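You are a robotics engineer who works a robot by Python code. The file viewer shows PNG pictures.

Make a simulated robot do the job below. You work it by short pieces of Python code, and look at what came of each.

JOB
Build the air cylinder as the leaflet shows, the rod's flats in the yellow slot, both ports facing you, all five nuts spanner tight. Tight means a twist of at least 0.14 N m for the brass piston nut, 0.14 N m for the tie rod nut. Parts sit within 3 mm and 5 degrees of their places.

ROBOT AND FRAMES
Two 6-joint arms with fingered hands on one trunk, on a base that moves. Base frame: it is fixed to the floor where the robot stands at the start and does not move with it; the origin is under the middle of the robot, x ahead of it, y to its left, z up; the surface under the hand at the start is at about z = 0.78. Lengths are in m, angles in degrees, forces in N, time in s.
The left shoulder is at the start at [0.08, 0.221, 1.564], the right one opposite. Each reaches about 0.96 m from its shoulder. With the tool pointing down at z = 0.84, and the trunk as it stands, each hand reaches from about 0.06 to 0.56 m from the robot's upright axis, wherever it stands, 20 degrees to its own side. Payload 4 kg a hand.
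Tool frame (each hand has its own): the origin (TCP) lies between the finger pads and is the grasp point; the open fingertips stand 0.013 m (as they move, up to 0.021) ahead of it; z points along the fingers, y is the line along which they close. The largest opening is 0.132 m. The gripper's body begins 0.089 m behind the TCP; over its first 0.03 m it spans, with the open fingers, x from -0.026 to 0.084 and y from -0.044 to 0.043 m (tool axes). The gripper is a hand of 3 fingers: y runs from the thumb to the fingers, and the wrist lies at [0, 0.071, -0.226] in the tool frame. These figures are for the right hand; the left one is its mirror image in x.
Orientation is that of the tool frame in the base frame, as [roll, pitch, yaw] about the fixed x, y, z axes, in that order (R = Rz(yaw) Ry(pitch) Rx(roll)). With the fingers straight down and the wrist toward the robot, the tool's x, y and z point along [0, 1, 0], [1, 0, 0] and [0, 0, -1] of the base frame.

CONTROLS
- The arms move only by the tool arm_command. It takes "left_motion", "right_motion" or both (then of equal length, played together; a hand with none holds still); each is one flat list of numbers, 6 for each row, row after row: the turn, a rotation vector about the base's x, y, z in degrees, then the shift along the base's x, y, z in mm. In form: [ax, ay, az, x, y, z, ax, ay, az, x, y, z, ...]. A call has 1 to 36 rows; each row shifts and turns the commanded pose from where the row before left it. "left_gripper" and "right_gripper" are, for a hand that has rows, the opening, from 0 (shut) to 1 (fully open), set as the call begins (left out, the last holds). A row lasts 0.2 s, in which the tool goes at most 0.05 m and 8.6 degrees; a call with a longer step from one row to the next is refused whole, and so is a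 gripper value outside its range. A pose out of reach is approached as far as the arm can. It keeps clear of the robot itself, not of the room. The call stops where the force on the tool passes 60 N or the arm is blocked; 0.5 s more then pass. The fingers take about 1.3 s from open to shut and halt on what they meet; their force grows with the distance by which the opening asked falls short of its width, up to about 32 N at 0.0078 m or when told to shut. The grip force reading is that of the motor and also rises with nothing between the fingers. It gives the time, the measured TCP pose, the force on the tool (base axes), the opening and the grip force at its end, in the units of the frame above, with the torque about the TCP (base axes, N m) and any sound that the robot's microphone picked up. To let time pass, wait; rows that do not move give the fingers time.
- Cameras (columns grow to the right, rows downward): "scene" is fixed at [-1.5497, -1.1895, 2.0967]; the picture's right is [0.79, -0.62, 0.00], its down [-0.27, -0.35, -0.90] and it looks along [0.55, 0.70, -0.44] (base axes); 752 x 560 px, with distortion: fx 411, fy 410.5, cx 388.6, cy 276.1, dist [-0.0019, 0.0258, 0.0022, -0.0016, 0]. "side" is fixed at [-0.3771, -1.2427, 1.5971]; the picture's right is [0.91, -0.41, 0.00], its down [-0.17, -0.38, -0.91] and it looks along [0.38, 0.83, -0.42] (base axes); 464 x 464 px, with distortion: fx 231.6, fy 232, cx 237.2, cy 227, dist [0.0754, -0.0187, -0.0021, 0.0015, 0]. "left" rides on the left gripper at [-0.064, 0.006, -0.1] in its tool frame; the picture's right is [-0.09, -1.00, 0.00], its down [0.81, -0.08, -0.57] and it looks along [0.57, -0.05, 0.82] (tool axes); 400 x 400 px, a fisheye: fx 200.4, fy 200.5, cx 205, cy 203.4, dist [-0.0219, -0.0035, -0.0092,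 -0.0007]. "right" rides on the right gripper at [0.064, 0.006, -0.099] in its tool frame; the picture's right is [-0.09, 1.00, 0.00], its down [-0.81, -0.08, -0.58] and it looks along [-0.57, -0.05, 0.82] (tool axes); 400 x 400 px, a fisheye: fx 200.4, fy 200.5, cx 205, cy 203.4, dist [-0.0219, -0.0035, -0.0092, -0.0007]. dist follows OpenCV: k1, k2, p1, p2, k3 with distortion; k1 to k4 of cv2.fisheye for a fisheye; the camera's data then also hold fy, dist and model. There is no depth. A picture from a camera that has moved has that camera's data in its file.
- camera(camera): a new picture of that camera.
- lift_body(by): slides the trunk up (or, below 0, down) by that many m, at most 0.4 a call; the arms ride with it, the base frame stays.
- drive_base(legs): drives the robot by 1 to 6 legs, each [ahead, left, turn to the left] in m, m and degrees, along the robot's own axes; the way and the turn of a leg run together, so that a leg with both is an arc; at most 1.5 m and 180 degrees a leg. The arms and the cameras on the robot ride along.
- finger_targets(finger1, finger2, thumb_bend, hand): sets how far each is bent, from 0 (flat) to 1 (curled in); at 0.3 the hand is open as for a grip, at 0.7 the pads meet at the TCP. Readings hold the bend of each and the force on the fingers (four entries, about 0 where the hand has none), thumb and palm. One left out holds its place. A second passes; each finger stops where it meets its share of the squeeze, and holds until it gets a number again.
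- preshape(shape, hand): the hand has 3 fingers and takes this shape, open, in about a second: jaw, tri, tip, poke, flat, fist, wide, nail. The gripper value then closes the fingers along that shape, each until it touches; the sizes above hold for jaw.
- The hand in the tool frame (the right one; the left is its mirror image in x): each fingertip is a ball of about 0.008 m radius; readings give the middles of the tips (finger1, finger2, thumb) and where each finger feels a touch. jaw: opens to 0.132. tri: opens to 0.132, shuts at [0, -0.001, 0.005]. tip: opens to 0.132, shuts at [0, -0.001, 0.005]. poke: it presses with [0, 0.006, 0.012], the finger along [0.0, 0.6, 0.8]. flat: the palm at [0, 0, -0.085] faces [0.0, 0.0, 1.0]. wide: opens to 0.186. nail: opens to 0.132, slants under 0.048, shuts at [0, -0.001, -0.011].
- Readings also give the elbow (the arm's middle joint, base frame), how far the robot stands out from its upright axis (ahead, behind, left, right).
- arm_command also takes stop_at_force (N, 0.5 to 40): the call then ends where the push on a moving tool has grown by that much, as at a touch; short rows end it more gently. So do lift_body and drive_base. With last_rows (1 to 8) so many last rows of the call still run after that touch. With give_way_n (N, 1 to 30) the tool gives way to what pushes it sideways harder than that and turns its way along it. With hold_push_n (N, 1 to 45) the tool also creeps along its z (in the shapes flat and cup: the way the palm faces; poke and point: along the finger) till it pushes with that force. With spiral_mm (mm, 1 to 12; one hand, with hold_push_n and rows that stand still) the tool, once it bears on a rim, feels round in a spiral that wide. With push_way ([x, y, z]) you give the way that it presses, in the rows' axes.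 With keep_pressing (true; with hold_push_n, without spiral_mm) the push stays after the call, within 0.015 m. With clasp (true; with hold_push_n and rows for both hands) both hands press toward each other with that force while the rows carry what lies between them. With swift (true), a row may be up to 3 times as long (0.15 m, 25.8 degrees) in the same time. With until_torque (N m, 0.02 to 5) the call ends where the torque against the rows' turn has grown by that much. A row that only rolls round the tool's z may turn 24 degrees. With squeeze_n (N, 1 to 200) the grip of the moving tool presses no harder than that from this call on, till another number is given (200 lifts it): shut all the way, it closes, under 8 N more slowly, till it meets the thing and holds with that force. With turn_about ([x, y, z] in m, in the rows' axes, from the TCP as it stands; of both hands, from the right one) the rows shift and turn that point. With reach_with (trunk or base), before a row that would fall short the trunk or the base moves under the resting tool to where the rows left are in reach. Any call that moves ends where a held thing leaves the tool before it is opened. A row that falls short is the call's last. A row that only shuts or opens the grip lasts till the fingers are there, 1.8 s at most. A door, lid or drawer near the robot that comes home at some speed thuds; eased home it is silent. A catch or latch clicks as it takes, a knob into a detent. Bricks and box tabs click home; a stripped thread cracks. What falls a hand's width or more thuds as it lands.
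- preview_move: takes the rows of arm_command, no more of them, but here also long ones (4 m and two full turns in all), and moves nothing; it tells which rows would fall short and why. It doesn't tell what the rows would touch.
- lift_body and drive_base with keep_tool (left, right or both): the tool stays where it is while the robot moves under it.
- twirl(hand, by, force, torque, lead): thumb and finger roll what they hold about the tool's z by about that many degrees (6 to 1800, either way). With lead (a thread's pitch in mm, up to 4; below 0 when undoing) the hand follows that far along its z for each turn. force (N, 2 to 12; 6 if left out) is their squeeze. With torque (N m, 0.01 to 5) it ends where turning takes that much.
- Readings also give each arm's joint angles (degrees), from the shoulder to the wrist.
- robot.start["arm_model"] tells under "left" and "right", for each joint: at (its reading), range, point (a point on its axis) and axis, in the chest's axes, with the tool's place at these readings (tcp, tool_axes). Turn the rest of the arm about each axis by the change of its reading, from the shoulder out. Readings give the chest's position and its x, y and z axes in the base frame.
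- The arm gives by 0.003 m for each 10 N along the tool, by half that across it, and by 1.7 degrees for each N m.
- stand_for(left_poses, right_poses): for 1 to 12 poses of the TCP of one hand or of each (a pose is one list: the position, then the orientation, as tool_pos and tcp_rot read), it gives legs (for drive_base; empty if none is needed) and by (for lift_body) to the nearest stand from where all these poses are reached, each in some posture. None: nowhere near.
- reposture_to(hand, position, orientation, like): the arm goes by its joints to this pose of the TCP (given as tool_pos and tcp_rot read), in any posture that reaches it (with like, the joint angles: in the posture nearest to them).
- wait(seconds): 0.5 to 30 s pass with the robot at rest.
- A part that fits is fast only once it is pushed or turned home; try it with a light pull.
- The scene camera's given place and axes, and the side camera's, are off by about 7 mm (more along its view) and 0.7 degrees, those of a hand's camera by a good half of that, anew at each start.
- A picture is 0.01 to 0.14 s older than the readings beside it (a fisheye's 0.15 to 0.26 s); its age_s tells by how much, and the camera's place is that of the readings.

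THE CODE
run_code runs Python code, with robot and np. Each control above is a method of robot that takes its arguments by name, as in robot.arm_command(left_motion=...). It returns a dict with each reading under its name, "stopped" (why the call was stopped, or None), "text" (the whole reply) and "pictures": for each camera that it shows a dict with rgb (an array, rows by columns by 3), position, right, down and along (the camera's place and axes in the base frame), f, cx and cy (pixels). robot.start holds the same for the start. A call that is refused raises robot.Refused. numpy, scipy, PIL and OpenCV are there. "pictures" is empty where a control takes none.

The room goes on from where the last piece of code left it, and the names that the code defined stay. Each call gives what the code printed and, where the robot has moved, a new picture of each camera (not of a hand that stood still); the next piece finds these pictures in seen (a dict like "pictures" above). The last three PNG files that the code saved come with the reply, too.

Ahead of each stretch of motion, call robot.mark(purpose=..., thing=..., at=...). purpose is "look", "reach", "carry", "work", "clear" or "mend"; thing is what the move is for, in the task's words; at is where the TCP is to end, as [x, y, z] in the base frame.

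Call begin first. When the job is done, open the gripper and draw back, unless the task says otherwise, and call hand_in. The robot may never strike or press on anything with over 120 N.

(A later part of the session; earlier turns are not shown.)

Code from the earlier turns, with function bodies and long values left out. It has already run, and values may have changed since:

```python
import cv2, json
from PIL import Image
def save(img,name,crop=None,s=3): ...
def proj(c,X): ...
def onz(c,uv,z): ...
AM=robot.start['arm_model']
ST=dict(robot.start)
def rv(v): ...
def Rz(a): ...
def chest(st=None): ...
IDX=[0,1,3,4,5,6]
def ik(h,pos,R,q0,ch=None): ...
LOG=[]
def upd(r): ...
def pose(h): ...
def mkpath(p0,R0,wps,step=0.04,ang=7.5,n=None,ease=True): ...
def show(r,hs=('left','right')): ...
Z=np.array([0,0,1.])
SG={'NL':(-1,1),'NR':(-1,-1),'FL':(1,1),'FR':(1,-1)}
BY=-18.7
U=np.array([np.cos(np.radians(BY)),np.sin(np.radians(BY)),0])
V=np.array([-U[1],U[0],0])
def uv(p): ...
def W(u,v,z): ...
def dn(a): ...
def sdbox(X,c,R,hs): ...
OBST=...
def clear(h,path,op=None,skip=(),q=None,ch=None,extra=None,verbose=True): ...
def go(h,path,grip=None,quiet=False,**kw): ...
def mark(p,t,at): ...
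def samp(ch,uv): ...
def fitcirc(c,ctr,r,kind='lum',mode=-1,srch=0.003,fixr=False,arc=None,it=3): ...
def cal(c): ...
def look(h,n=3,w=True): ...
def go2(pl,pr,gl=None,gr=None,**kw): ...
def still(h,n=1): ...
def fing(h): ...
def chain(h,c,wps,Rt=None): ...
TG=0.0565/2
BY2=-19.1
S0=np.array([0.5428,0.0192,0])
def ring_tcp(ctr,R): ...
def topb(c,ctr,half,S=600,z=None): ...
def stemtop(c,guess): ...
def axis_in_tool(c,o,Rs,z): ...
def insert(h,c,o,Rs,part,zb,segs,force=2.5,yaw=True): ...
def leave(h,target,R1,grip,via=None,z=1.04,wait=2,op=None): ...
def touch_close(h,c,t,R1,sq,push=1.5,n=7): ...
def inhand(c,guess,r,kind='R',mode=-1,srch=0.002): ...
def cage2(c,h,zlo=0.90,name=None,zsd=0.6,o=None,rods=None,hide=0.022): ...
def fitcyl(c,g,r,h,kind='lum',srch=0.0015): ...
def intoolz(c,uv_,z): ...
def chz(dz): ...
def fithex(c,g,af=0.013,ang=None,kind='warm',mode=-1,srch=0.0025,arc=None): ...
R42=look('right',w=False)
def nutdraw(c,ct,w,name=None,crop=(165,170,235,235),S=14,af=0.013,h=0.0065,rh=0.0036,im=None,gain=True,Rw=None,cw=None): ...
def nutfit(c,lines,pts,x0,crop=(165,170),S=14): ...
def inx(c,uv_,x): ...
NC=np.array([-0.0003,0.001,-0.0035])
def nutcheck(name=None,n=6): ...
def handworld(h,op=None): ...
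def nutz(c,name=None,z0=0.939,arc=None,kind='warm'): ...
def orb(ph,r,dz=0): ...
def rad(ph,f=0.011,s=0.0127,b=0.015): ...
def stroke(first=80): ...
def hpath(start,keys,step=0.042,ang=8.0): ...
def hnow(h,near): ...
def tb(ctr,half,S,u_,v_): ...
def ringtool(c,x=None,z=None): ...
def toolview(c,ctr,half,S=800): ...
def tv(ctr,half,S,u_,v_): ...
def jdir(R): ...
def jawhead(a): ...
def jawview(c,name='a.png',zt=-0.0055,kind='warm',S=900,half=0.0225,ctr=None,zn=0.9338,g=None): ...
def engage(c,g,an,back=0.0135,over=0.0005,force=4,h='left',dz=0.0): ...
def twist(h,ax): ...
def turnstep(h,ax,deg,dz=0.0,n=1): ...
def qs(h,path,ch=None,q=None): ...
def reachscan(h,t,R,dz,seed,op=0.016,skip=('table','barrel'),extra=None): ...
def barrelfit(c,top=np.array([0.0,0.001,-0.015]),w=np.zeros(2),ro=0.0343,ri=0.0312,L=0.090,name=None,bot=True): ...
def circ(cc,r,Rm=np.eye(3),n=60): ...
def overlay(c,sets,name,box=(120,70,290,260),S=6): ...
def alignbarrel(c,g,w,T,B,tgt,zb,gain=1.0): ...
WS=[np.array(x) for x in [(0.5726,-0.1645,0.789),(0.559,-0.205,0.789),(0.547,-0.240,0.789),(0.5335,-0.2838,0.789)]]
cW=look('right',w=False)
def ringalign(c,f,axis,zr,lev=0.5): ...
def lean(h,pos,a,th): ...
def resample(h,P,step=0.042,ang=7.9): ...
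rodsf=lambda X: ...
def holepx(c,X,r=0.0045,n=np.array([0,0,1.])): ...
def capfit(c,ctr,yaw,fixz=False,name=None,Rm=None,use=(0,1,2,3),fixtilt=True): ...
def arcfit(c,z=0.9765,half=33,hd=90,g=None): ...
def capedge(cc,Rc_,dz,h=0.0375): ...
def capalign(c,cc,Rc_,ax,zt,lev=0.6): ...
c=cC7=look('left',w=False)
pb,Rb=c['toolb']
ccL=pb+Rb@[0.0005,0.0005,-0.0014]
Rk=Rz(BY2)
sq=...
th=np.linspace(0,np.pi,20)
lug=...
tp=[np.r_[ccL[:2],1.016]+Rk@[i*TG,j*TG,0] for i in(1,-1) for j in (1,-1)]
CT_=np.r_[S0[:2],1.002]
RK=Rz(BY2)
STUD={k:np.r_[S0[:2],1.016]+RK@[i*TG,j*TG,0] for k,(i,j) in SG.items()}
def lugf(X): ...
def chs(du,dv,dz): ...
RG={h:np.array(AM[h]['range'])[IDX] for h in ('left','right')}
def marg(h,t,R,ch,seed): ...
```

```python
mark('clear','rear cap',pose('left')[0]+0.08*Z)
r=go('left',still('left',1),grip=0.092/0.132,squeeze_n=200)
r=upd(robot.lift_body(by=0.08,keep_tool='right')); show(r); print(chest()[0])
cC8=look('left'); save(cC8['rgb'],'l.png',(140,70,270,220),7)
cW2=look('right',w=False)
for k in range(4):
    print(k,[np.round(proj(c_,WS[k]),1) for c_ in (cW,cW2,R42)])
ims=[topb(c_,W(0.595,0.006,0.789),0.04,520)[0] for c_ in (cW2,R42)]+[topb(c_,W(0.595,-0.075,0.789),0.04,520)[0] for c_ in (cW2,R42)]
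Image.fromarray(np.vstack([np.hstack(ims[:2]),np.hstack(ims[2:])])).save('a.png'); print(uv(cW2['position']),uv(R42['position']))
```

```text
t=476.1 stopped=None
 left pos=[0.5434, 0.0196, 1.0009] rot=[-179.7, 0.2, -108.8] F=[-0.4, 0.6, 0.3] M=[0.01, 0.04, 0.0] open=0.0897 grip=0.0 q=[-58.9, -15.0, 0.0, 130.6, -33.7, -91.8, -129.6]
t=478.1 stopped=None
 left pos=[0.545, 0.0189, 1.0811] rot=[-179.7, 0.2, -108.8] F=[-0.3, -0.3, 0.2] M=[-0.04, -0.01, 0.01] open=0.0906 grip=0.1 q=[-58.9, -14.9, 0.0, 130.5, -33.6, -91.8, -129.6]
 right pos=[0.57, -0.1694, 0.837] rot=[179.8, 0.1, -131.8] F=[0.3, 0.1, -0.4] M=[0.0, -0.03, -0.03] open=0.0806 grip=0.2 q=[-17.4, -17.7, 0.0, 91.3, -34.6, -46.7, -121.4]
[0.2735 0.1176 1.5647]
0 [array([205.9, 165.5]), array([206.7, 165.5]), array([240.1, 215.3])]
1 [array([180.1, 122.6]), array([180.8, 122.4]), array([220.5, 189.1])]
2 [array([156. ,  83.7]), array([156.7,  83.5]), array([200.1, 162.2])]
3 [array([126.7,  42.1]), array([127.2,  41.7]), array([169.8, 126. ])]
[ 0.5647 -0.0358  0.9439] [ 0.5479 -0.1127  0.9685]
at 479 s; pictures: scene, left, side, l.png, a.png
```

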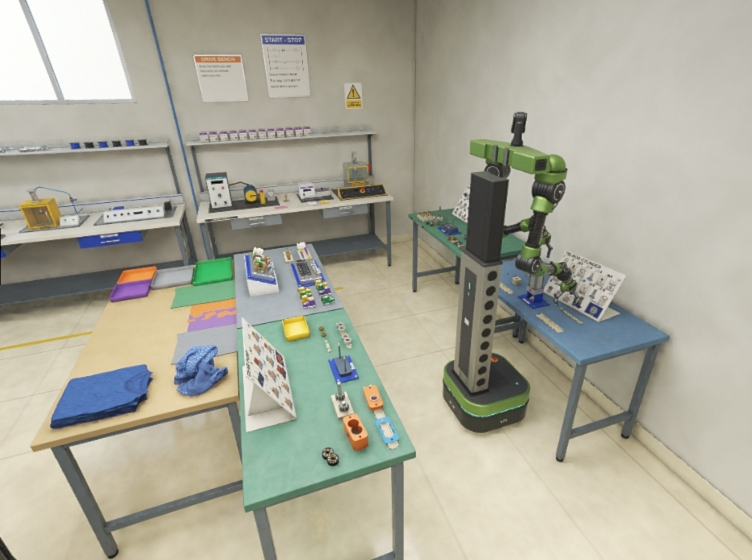

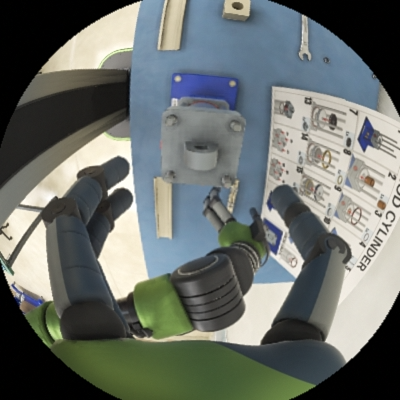

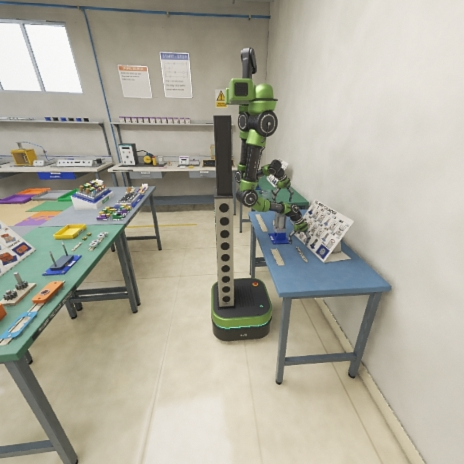

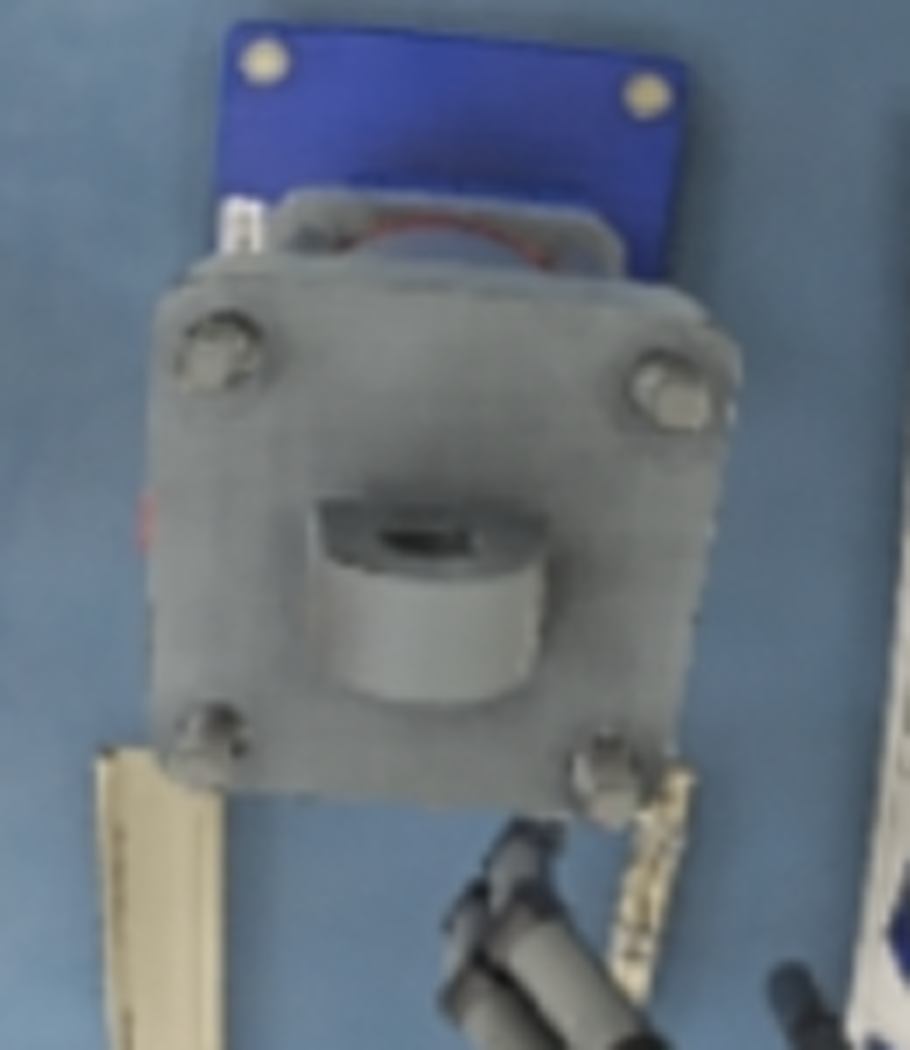

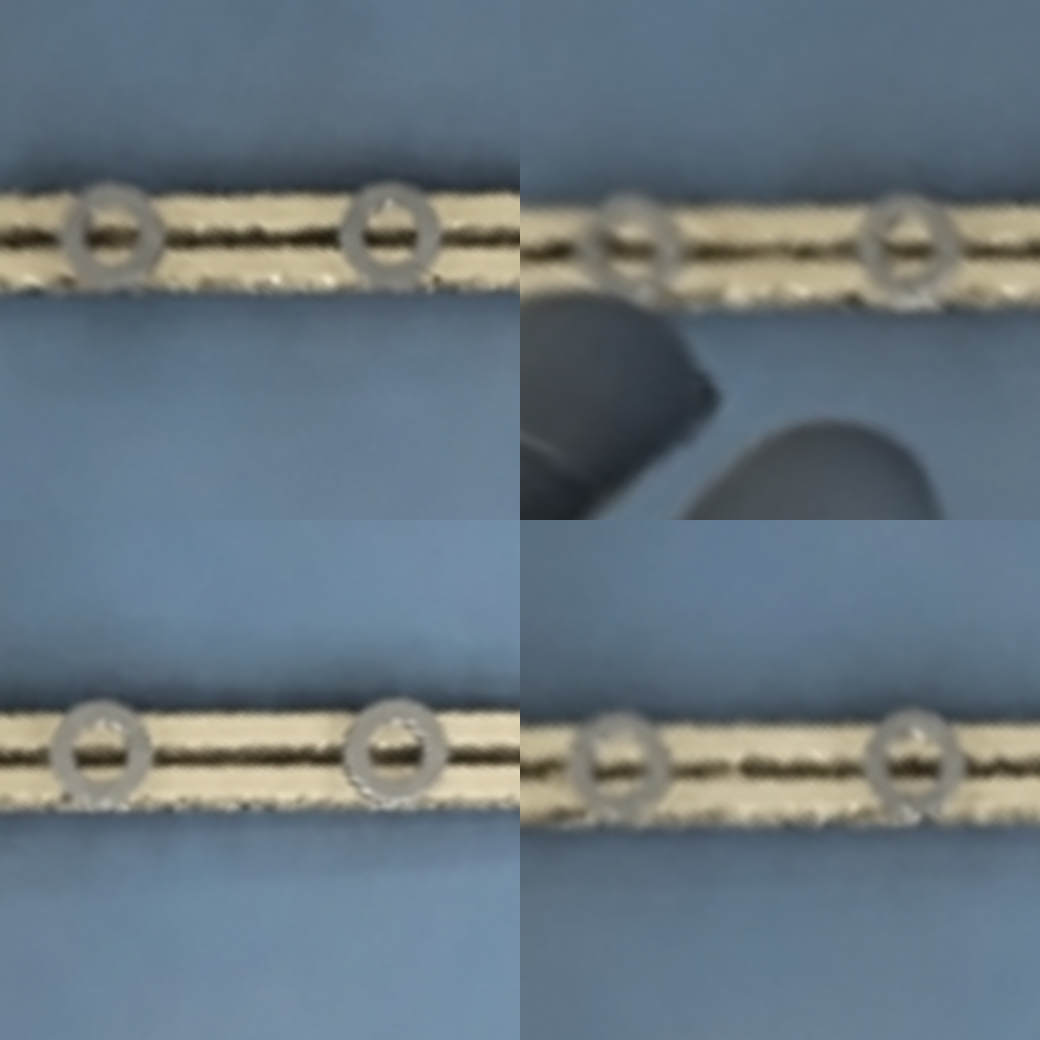

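```python
def washfit(c,g,r=0.008,fixr=False):
    "outer rim by greyness"
    img=c['rgb'].astype(float); return fitcirc(c,g,r,'warm',2,0.0022,fixr=fixr)
for k in range(4):
    f=washfit(cW2,np.r_[WS[k][:2],0.789]); print('washer',k,uv(f['c']),round(f['r'],4),round(f['rms'],2),f['n'])
NUTS=[np.array(x) for x in [(0.7324,0.3619,0.7865),(0.7452,0.305,0.7865),(0.8359,0.1103,0.7865),(1.0052,0.0899,0.7865)]]
ims=[]
for N in NUTS:
    cand=[]
    for i,e in enumerate(LOG):
        if 'rgb' not in e or 'tool' not in e or e['t']<20: continue
        d=N-e['position']; ang=np.degrees(np.arccos(d@e['along']/np.linalg.norm(d))); u_=proj(e,N)
        if ang<55 and u_[1]<170: cand.append((round(np.linalg.norm(d)/max(0.3,-d[2]/np.linalg.norm(d)),3),i))
    cand.sort(); row=[]
    for d,i in cand[:3]:
        ec=cal(LOG[i]); im=topb(ec,N,0.018,300)[0]
        try:
            g,af,an,rms=fithex(ec,N,kind='lum',mode=-1); s='%d %.0f %.1f'%(i,(an-BY)%60,af*1000); print(np.round(uv(N),3),i,d,uv(g),round(af,4),round((an-BY)%60,1),round(rms,2))
        except Exception as ex: s=str(i)
        cv2.putText(im,s,(5,20),0,0.6,(255,255,0),1); row.append(im)
    while len(row)<3: row.append(np.zeros((300,300,3),np.uint8))
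    ims.append(np.vstack(row))
Image.fromarray(np.hstack(ims)).save('a.png')
```

```text
washer 0 [0.5958 0.0284 0.789 ] 0.007 0.35 46
washer 1 [ 0.5961 -0.0143  0.789 ] 0.0068 0.33 54
washer 2 [ 0.5955 -0.0524  0.789 ] 0.0081 0.22 39
washer 3 [ 0.5973 -0.0978  0.789 ] 0.0072 0.3 33
[0.578 0.578 0.786] 37 0.286 [0.5785 0.576  0.7865] 0.0132 21.3 0.15
[0.578 0.578 0.786] 44 0.318 [0.5782 0.5763 0.7865] 0.0127 16.0 0.2
[0.578 0.578 0.786] 38 0.325 [0.5784 0.575  0.7865] 0.0126 20.5 0.16
[0.608 0.528 0.786] 45 0.244 [0.6091 0.5266 0.7865] 0.0128 26.0 0.14
[0.608 0.528 0.786] 37 0.273 [0.6084 0.5268 0.7865] 0.0129 26.7 0.15
[0.608 0.528 0.786] 44 0.3 [0.6084 0.5274 0.7865] 0.0129 27.8 0.2
[0.756 0.372 0.786] 120 0.12 [0.7554 0.3743 0.7865] 0.0132 21.6 0.05
[0.756 0.372 0.786] 121 0.135 [0.7557 0.3738 0.7865] 0.0132 21.7 0.05
[0.756 0.372 0.786] 119 0.147 [0.7556 0.3755 0.7865] 0.0131 21.7 0.06
[0.923 0.407 0.786] 138 0.181 [0.924  0.4071 0.7865] 0.0131 15.3 0.07
[0.923 0.407 0.786] 140 0.191 [0.9246 0.4075 0.7865] 0.0131 15.4 0.07
[0.923 0.407 0.786] 131 0.198 [0.9235 0.4078 0.7865] 0.0131 16.5 0.07
at 479 s; pictures: a.png
```

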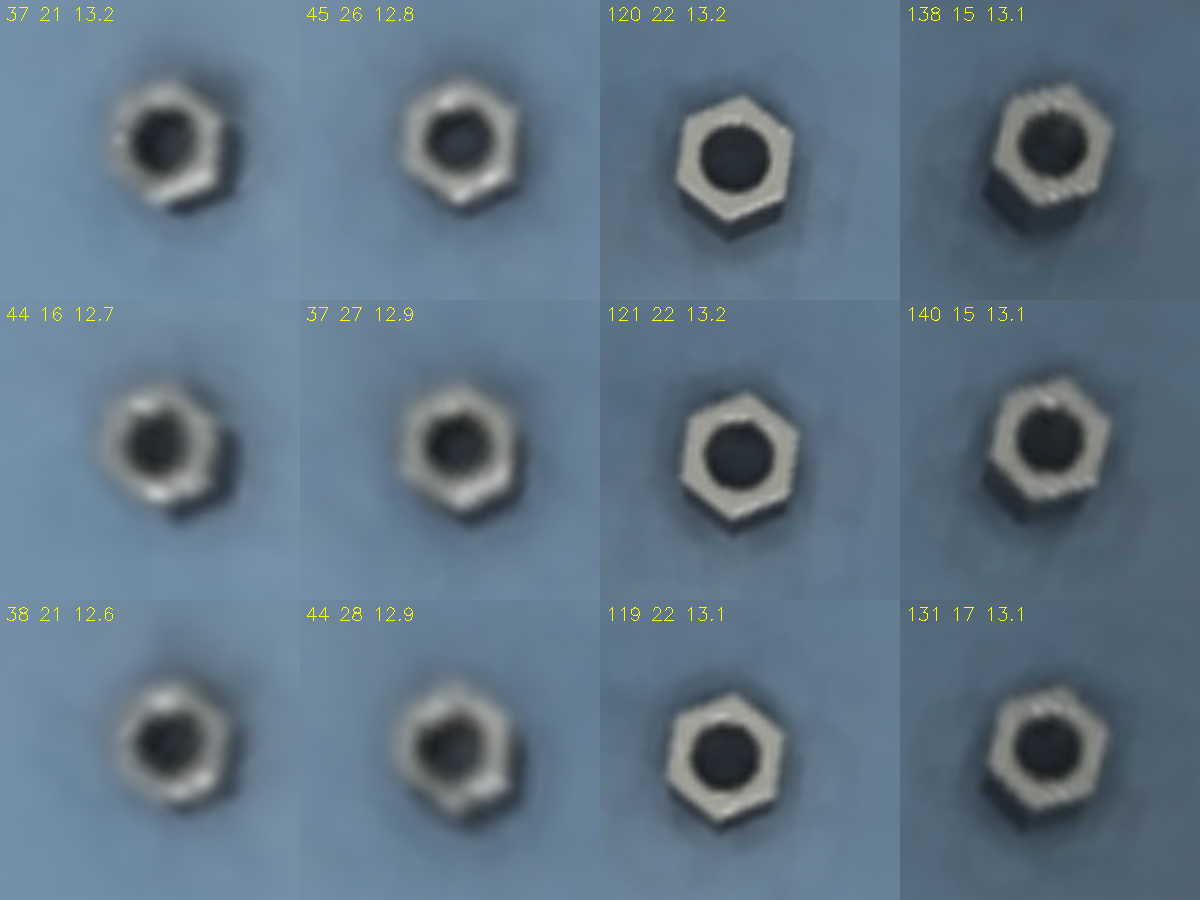

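```python
NUTS=[W(0.5785,0.576,0.7865),W(0.6085,0.527,0.7865),W(0.7555,0.3745,0.7865),W(0.924,0.4073,0.7865)]; NA=[21,27,21.7,15.5]
from scipy.optimize import minimize
def washfit(c,g,z=0.789):
    g=np.r_[g[:2],z]; img=c['rgb'].astype(np.float32)
    ref=np.median(np.stack([samp(img[...,k],proj(c,circ(g,0.0062,n=48))) for k in range(3)],1),0)
    ch=np.exp(-(((img[...,0]-img[...,2])-(ref[0]-ref[2]))/16)**2-((img.mean(2)-ref.mean())/35)**2).astype(np.float32)
    ch=cv2.GaussianBlur(ch,(0,0),0.6)
    def sc(p):
        o=g+np.r_[p,0]/1000; m=lambda rs:np.mean([samp(ch,proj(c,circ(o,r,n=48))).mean() for r in rs])
        return -(m((0.005,0.0062,0.0073))-0.5*m((0.0087,0.0095))-0.5*m((0.0025,0.0035)))
    G=[(sc(np.array([a,b])),a,b) for a in np.arange(-3,3.1,0.75) for b in np.arange(-3,3.1,0.75)]; b=min(G)
    s=minimize(sc,np.array(b[1:]),method='Nelder-Mead',options=dict(xatol=0.02,initial_simplex=np.array(b[1:])+np.array([[0,0],[.4,0],[0,.4]])))
    return g+np.r_[s.x,0]/1000,-s.fun
for k in range(4):
    g,s=washfit(cW2,WS[k]); g1,s1=washfit(cW,WS[k]); print(k,uv(g),round(s,2),uv(g1),round(s1,2)); WS[k]=g
WT=np.array([0.006,0.0,0.005])
for k in range(4):
    for a in (158,150):
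        R=dn(a); t=WS[k]-R@WT; t[2]=0.794
        print(k,a,marg('right',t,R,None,ST['right_joint angles']))
for k,a in ((1,-93),(1,-153),(0,-99),(2,-158.3),(2,141.7)):
    R=dn(a); print('nut',k,a,reachscan('left',np.r_[NUTS[k][:2],0.777],R,0,[10,10,0,60,35*np.sin(np.radians(a)),-60,a*0.8]))
```

```text
0 [0.5985 0.0288 0.789 ] 0.59 [0.5978 0.0289 0.789 ] 0.64
1 [ 0.5987 -0.014   0.789 ] 0.68 [ 0.598  -0.0139  0.789 ] 0.64
2 [ 0.599  -0.0504  0.789 ] 0.59 [ 0.5983 -0.0504  0.789 ] 0.65
3 [ 0.5991 -0.0958  0.789 ] 0.63 [ 0.5984 -0.096   0.789 ] 0.53
0 158 (53, array([ -19.2823,  -12.7588,    0.    ,   79.1024,  -39.7374,  -41.5414, -114.2012]))
0 150 (54, array([ -20.6828,  -11.6562,    0.    ,   78.1514,  -42.5282,  -47.3433, -105.0666]))
1 158 (47, array([  -9.6245,  -14.2601,    0.    ,   80.3559,  -35.053 ,  -35.957 , -125.1838]))
1 150 (53, array([ -11.3644,  -13.3321,    0.    ,   79.5869,  -39.8633,  -41.5263, -114.0168]))
2 158 (35, array([  -0.9582,  -14.6869,    0.    ,   80.7084,  -28.5607,  -31.6996, -137.2164]))
2 150 (48, array([  -2.9353,  -13.9288,    0.    ,   80.0872,  -35.8353,  -36.7045, -123.5796]))
3 158 (16, array([   9.8455,  -14.1716,    0.    ,   80.302 ,  -16.8974,  -27.9413, -155.6717]))
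3 150 (34, array([   7.691 ,  -13.6437,    0.    ,   79.8619,  -27.8615,  -31.5891, -138.3691]))
nut 1 -93 (array([  7,  -3,   0,  66, -45, -64, -79]), {'rod': 0.042})
nut 1 -153 (array([  17,  -10,    0,   73,  -16,  -25, -158]), {'rod': 0.043})
nut 0 -99 (array([ 18,  -7,   0,  70, -46, -53, -92]), {})
nut 2 -158.3 (array([ -10,   14,    0,   46,  -42,  -31, -117]), {'leaflet': 0.024})
nut 2 141.7 (array([  0,  14,   0,  44,  45, -34, 109]), {'leaflet': 0.045})
at 479 s; pictures: none, as the robot has not moved
```

```python
WT=np.array([0.006,-0.0005,0.005]); RW=dn(158)
tw=WS[0]-RW@WT; tw[2]=0.808
PR=chain('right',cW2,[(tw,0.004)],RW)
p,R=pose('left'); a0=hnow('left',-180)
RN=dn(-93); hn=np.r_[(NUTS[1]-RN@[0,0.0025,0])[:2],0.835]
PL=hpath((p,a0),[(W(0.53,0.30,1.06),-160),(W(0.585,0.46,0.94),-118),(hn,-93)])
res,q=clear('left',PL,op=0.06)
PR=PR+[PR[-1]]*(len(PL)-len(PR))
mark('reach','first washer (right hand); the left hand goes to wait over a nut',tw)
r=go2(PL,PR,gl=0.03/0.132,gr=0.038/0.132)
c=cW3=look('right'); cN1=look('left',w=False); fing('right')
g,s=washfit(c,WS[0]); pb,Rb=c['toolb']; print(uv(g),s,'in tool',Rb.T@(g-pb))
overlay(c,[(circ(g,0.008,n=24),(0,255,0))],'r.png',(150,130,270,230),9); save(cN1['rgb'],'l.png',(120,100,300,260),5)
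```

```text
left 12 rows; ikerr 0.0 jump 10 margin 14 [  7  -7   0  81 -42 -72 -88] {'table': (0.037, 11), 'cage': (0.04, 1), 'rod': (0.041, 11), 'lug': (0.036, 0), 'cap': (0.052, 1)}
t=482.3 stopped=None
 left pos=[0.7449, 0.3065, 0.8357] rot=[179.9, -0.1, -21.5] F=[0.3, -1.0, 0.0] M=[-0.02, 0.01, 0.02] open=0.0307 grip=0.0 q=[7.4, -8.0, 0.0, 82.8, -41.7, -71.9, -87.8]
 right pos=[0.5783, -0.1603, 0.8068] rot=[-179.9, 0.1, -130.8] F=[-0.2, -0.6, 0.2] M=[-0.02, 0.01, -0.01] open=0.0372 grip=0.0 q=[-19.5, -14.7, 0.0, 83.5, -38.4, -43.3, -115.8]
 tips [[0.0122, 0.0263, 0.0049], [-0.012, 0.0261, 0.0044], [-0.0006, -0.0278, 0.0039]] ff [0.0, 0.1, 0.0, 0.1, 0.0, 0.0] bend [0.59, 0.59, 0.59] {'right_touch': [[0.0098, 0.034, 0.0056], [-0.0097, 0.0343, 0.0058], [-0.0009, -0.0335, 0.0043]]}
[0.5984 0.0289 0.789 ] 0.7147451639175415 in tool [ 0.0061 -0.0006  0.0183]
at 483 s; pictures: scene, right, left, side, r.png, l.png
```

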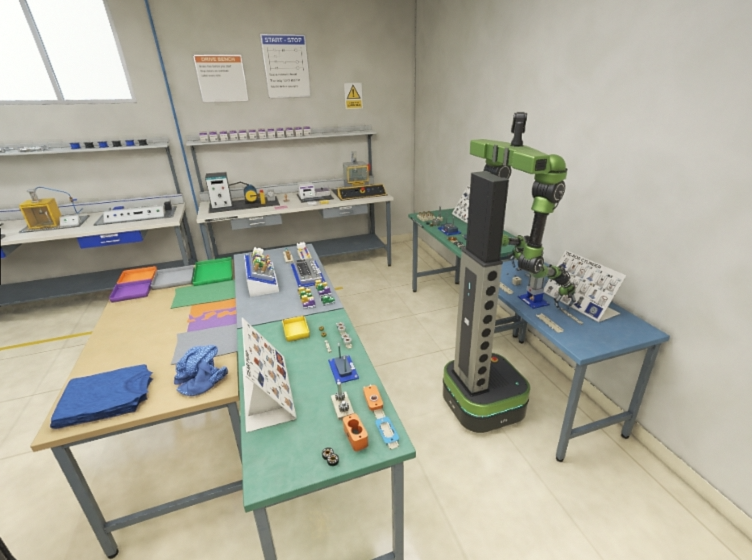

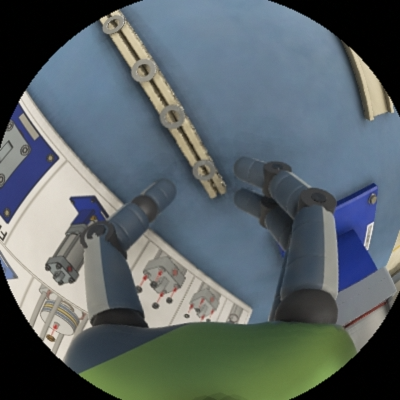

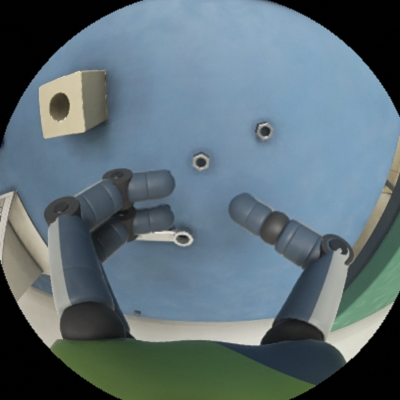

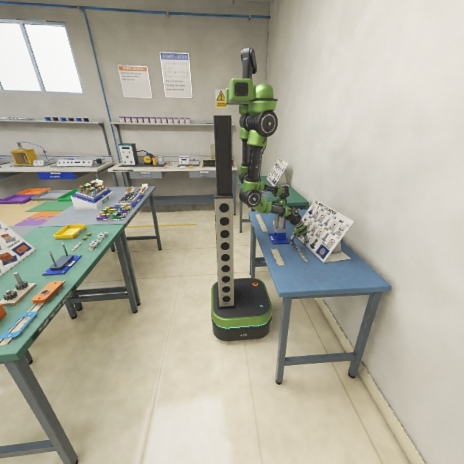

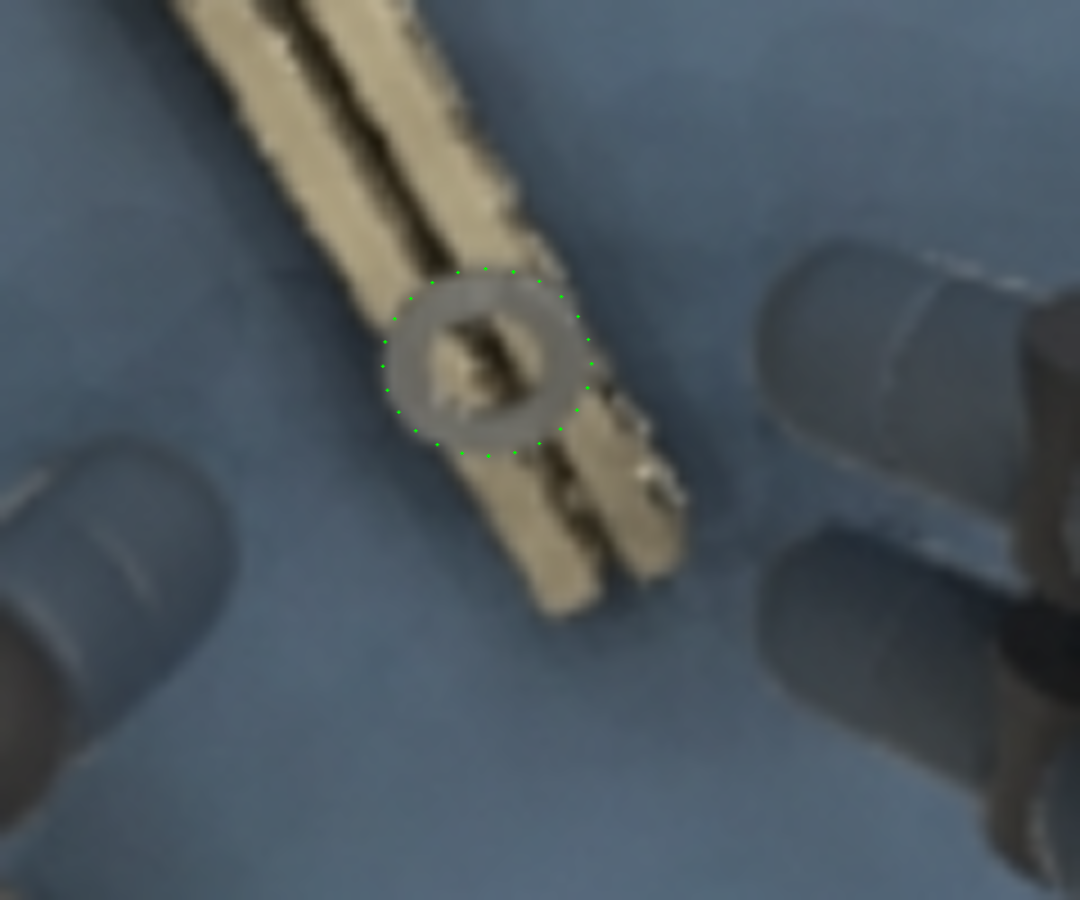

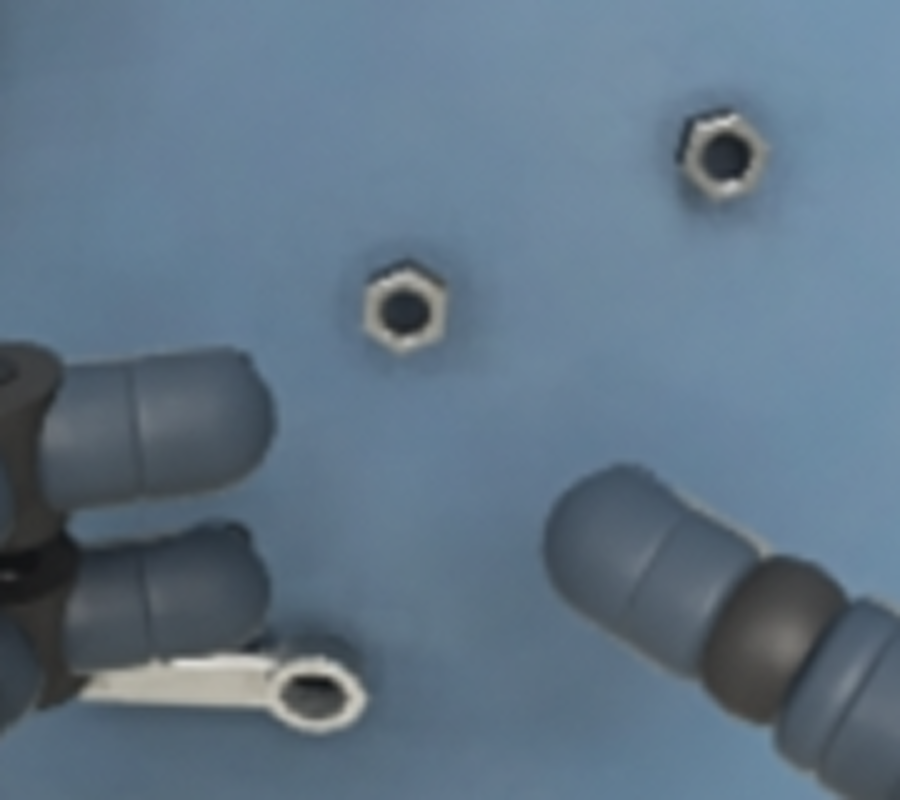

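```python
for z in (0.786,0.789,0.792):
    out=[]
    for c_ in (cW3,cW2,cW,R42):
        G=[washfit(c_,onz(c_,proj(c_,WS[k]),z),z)[0] for k in (0,1,2,3)]
        out.append((round(np.linalg.norm(G[0]-G[3])*1000,2),round(np.linalg.norm(G[0]-G[2])*1000,2),round(np.linalg.norm(G[1]-G[3])*1000,2),np.round(uv(np.mean(G,0))[:2]*1000,1).tolist()))
    print(z,out)
im=topb(cW3,W(0.598,0.02,0.789),0.03,900)[0]; Image.fromarray(im).save('a.png'); print(uv(cW3['position']))
```

```text
0.786 [(np.float64(127.44), np.float64(81.02), np.float64(83.62), [599.5, -32.9]), (np.float64(126.99), np.float64(80.77), np.float64(83.36), [599.6, -32.8]), (np.float64(127.22), np.float64(80.83), np.float64(83.56), [598.9, -32.8]), (np.float64(126.71), np.float64(80.56), np.float64(83.15), [598.0, -31.3])]
0.789 [(np.float64(124.48), np.float64(79.15), np.float64(81.66), [598.8, -32.7]), (np.float64(124.59), np.float64(79.26), np.float64(81.76), [598.9, -32.9]), (np.float64(124.79), np.float64(79.29), np.float64(81.95), [598.2, -32.8]), (np.float64(124.6), np.float64(79.22), np.float64(81.78), [597.1, -32.7])]
0.792 [(np.float64(121.49), np.float64(77.25), np.float64(79.71), [598.1, -32.5]), (np.float64(122.2), np.float64(77.73), np.float64(80.19), [598.2, -32.9]), (np.float64(122.39), np.float64(77.8), np.float64(80.36), [597.5, -32.9]), (np.float64(122.52), np.float64(77.89), np.float64(80.41), [596.3, -34.0])]
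[ 0.5707 -0.0245  0.9139]
at 483 s; pictures: a.png
```

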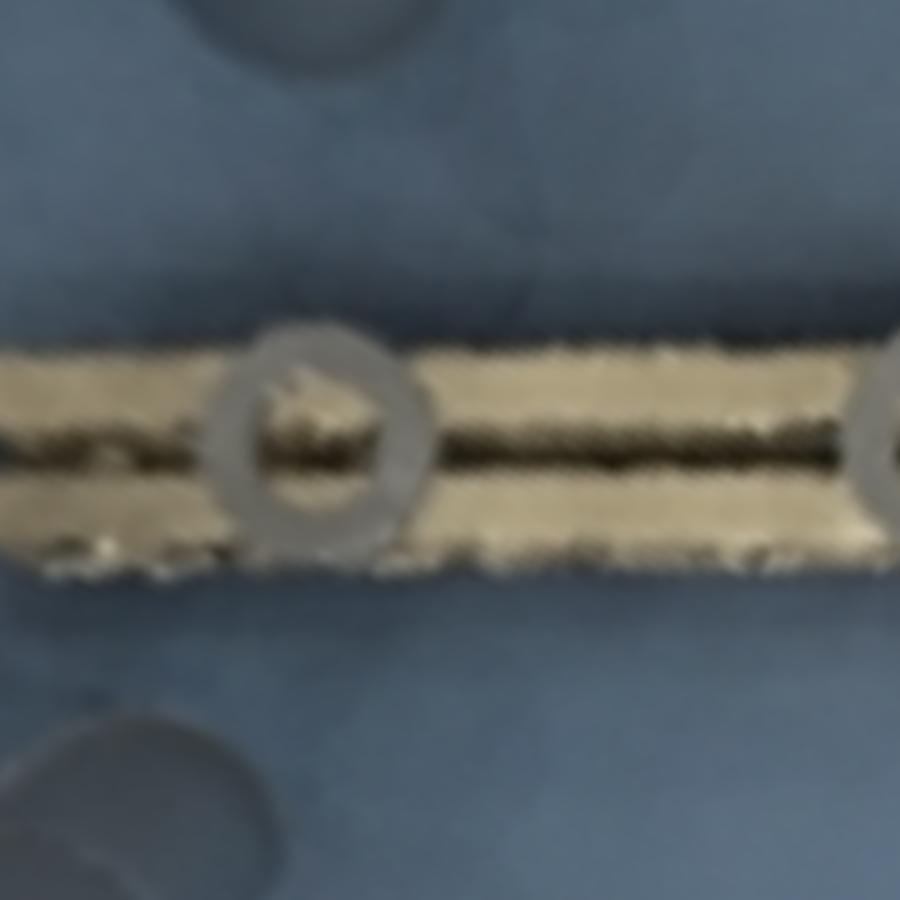

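```python
c=cW3; g,s=washfit(c,WS[0]); tw=g-RW@WT; tw[2]=0.7932
mark('reach','first washer',tw)
r=go('right',chain('right',c,[(tw+0.004*Z,0.004),(tw,0.0013)],RW),stop_at_force=1.5,squeeze_n=5)
c=cW4=look('right'); fing('right'); print(ST['right_force'])
g,s=washfit(c,WS[0]); pb,Rb=c['toolb']; print(uv(g),s,'in tool',Rb.T@(g-pb),pb)
overlay(c,[(circ(g,0.008,n=24),(0,255,0))],'r.png',(150,130,270,230),9)
```

```text
t=485.0 stopped=stopped in row 7 (right hand): the force on the tool changed by as much as was asked; the commanded pose now lies on the row's line, as far along as the tool got
 right pos=[0.5796, -0.1602, 0.7943] rot=[-179.9, 0.1, -130.8] F=[0.9, 0.0, 0.3] M=[0.03, -0.01, 0.01] open=0.0374 grip=0.0 q=[-19.5, -13.7, 0.0, 80.2, -40.0, -41.6, -113.7]
['clock: 485.0', "right joints allow a turn about the tool's z of: [320.0, -20.0]", "stopped in row 7 (right hand): the force on the tool changed by as much as was asked; the commanded pose now lies on the row's line, as far along as the tool got"]
 tips [[0.0122, 0.0263, 0.0049], [-0.0118, 0.0272, 0.0045], [-0.0006, -0.0278, 0.0039]] ff [0.0, 0.3, 0.1, 0.0, 0.6, 0.0] bend [0.59, 0.58, 0.59] {'right_touch': [None, [-0.0097, 0.0268, 0.0139], [0.0013, -0.0293, 0.0149]]}
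[-0.7, 0.4, 1.3]
[0.598  0.0289 0.789 ] 0.742569088935852 in tool [ 0.0064 -0.0004  0.0056] [ 0.5796 -0.1592  0.7946]
at 486 s; pictures: scene, right, side, r.png
```

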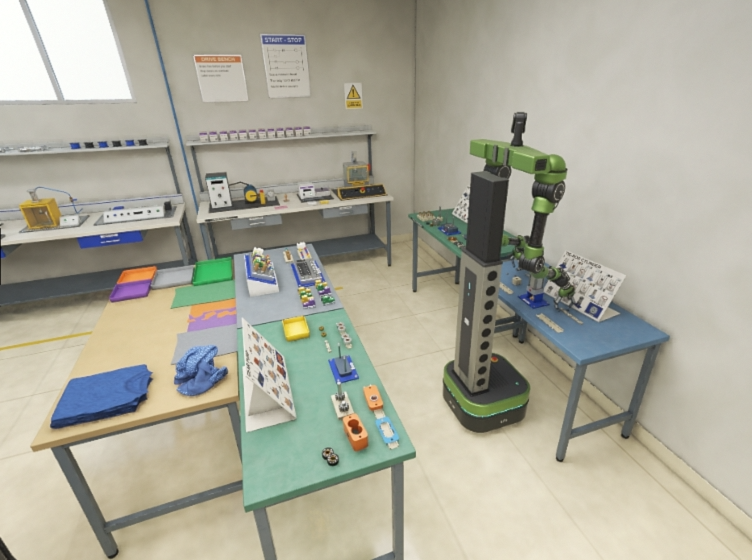

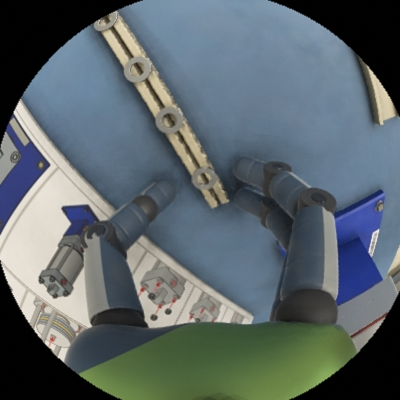

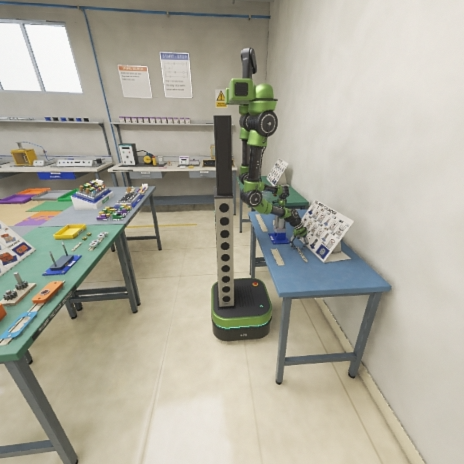

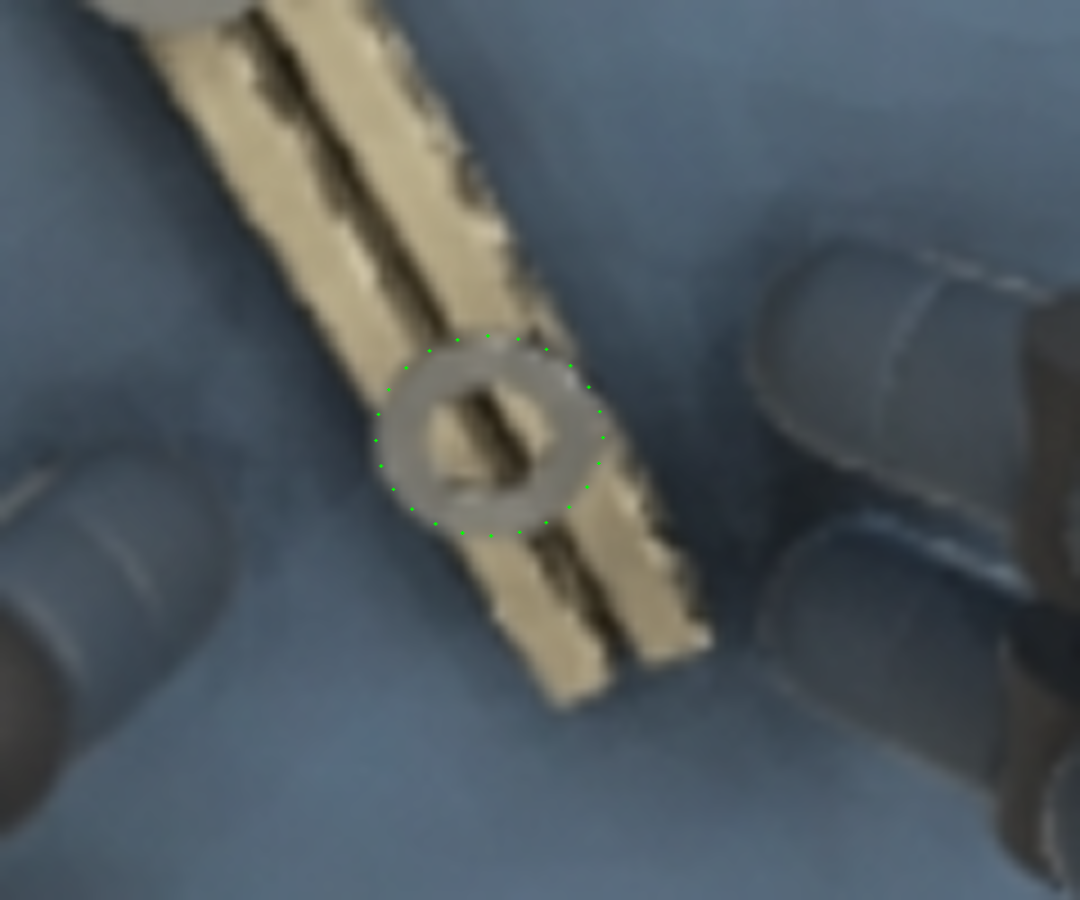

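```python
r=upd(robot.finger_targets(finger1=0.70,thumb_bend=0.70,hand='right')); show(r,('right',)); fing('right')
c=cW5=look('right',w=False); print([l for l in r['text'].split('\n') if not l.startswith(('left_','right_','chest','stands','trunk','robot x'))])
g,s=washfit(c,WS[0]); pb,Rb=c['toolb']; print(uv(g),s,'in tool',Rb.T@(g-pb),pb)
overlay(c,[(circ(g,0.008,n=24),(0,255,0))],'r.png',(150,130,270,230),9)
```

```text
t=486.4 stopped=None
 right pos=[0.58, -0.1601, 0.7957] rot=[-179.8, 0.1, -130.8] F=[0.4, -0.7, 3.2] M=[-0.04, -0.04, 0.0] open=0.0364 grip=1.6 q=[-19.5, -13.7, 0.0, 80.4, -40.1, -41.6, -113.6]
 tips [[0.0123, 0.0242, 0.0062], [-0.0118, 0.0272, 0.0045], [0.0004, -0.0265, 0.005]] ff [0.3, 0.0, 0.1, 0.0, 2.6, 0.0] bend [0.6, 0.58, 0.61] {'right_touch': [None, None, [0.0012, -0.0283, 0.0157]]}
['clock: 486.4']
[0.5982 0.029  0.789 ] 0.7531210780143738 in tool [ 0.0062 -0.0001  0.0066] [ 0.5799 -0.1596  0.7956]
at 486 s; pictures: scene, side, r.png
```

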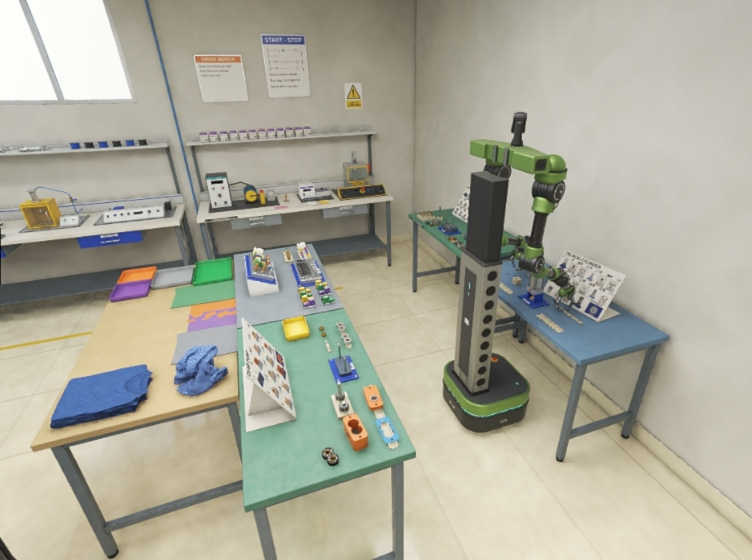

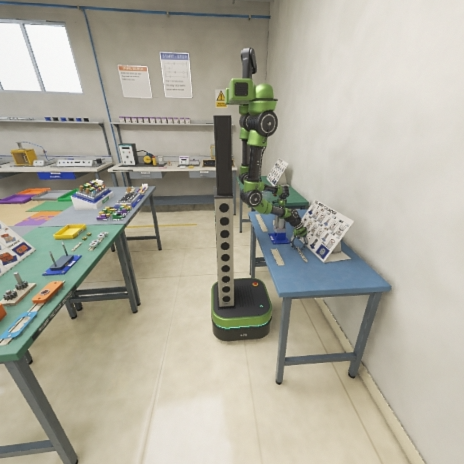

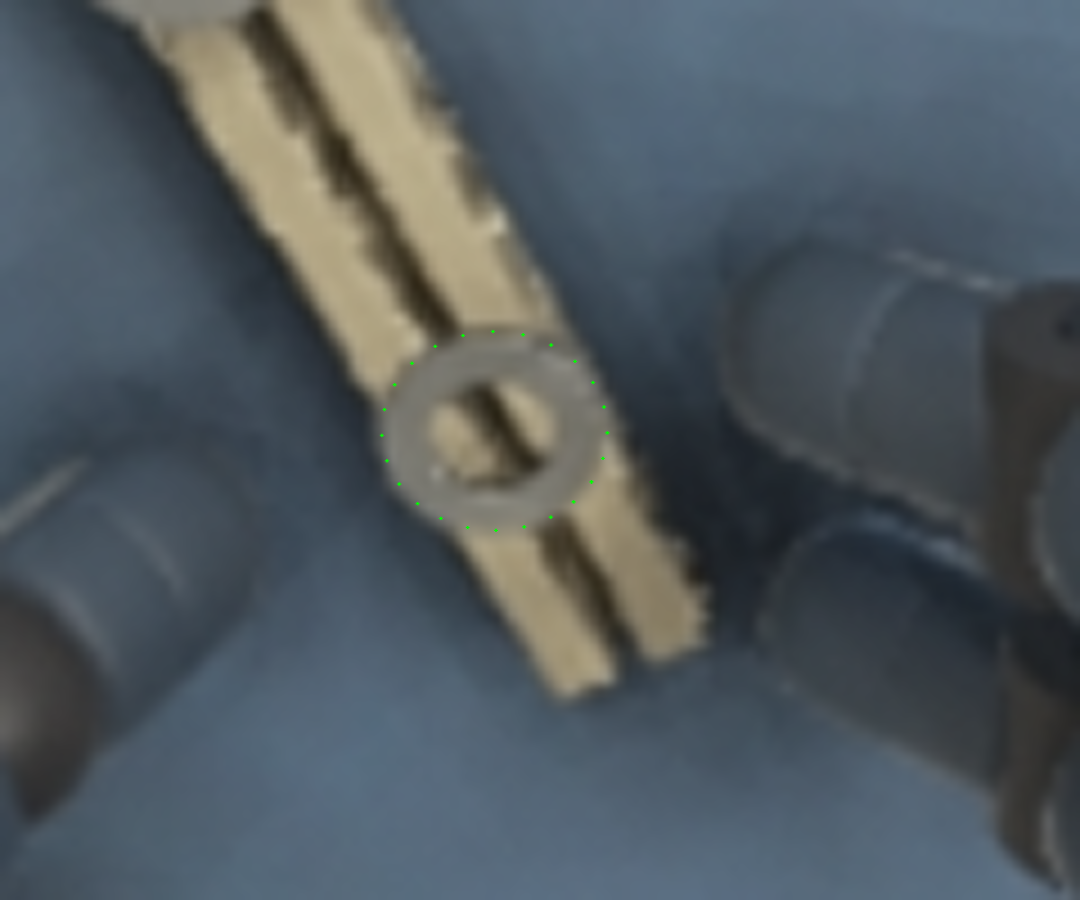

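```python
p,R=pose('right')
mark('mend','first washer',p+0.005*Z)
r=go('right',mkpath(p,R,[(p+0.005*Z,R,0.003)])); fing('right')
r=upd(robot.finger_targets(finger1=0.635,thumb_bend=0.635,hand='right')); show(r,('right',)); fing('right')
c=cW5=look('right'); fing('right')
g,s=washfit(c,WS[0]); pb,Rb=c['toolb']; print(uv(g),s,'in tool',Rb.T@(g-pb),pb)
overlay(c,[(circ(g,0.008,n=24),(0,255,0))],'r.png',(150,130,270,230),9)
```

```text
t=487.2 stopped=None
 right pos=[0.5774, -0.16, 0.7991] rot=[-179.9, 0.1, -130.8] F=[-0.3, 0.3, -0.3] M=[-0.01, -0.01, 0.01] open=0.0364 grip=0.0 q=[-19.4, -14.1, 0.0, 81.5, -39.4, -42.1, -114.5]
 tips [[0.0123, 0.0242, 0.0062], [-0.0118, 0.0272, 0.0045], [0.0004, -0.0265, 0.005]] ff [0.1, 0.1, 0.0, 0.0, 0.0, 0.0] bend [0.6, 0.58, 0.61] {'right_touch': [None, None, [0.0012, -0.0283, 0.0157]]}
t=488.1 stopped=None
 right pos=[0.5774, -0.1601, 0.7991] rot=[-179.9, 0.1, -130.8] F=[-0.3, -0.7, -0.2] M=[-0.01, 0.01, -0.01] open=0.0275 grip=0.0 q=[-19.4, -14.1, 0.0, 81.5, -39.4, -42.2, -114.6]
 tips [[0.0118, 0.0202, 0.0049], [-0.0118, 0.0272, 0.0045], [0.0001, -0.0216, 0.0046]] ff [0.0, 0.1, 0.1, 0.0, 0.0, 0.0] bend [0.63, 0.58, 0.63] {'right_touch': [None, None, [0.0012, -0.0283, 0.0157]]}
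 tips [[0.0118, 0.0202, 0.0049], [-0.0118, 0.0272, 0.0045], [0.0001, -0.0216, 0.0046]] ff [0.0, 0.0, 0.1, 0.0, 0.0, 0.0] bend [0.63, 0.58, 0.63] {'right_touch': [None, None, [0.0012, -0.0283, 0.0157]]}
[0.5977 0.0292 0.789 ] 0.6926677823066711 in tool [ 0.0056 -0.0006  0.0109] [ 0.5787 -0.1593  0.7999]
at 489 s; pictures: scene, right, side, r.png
```

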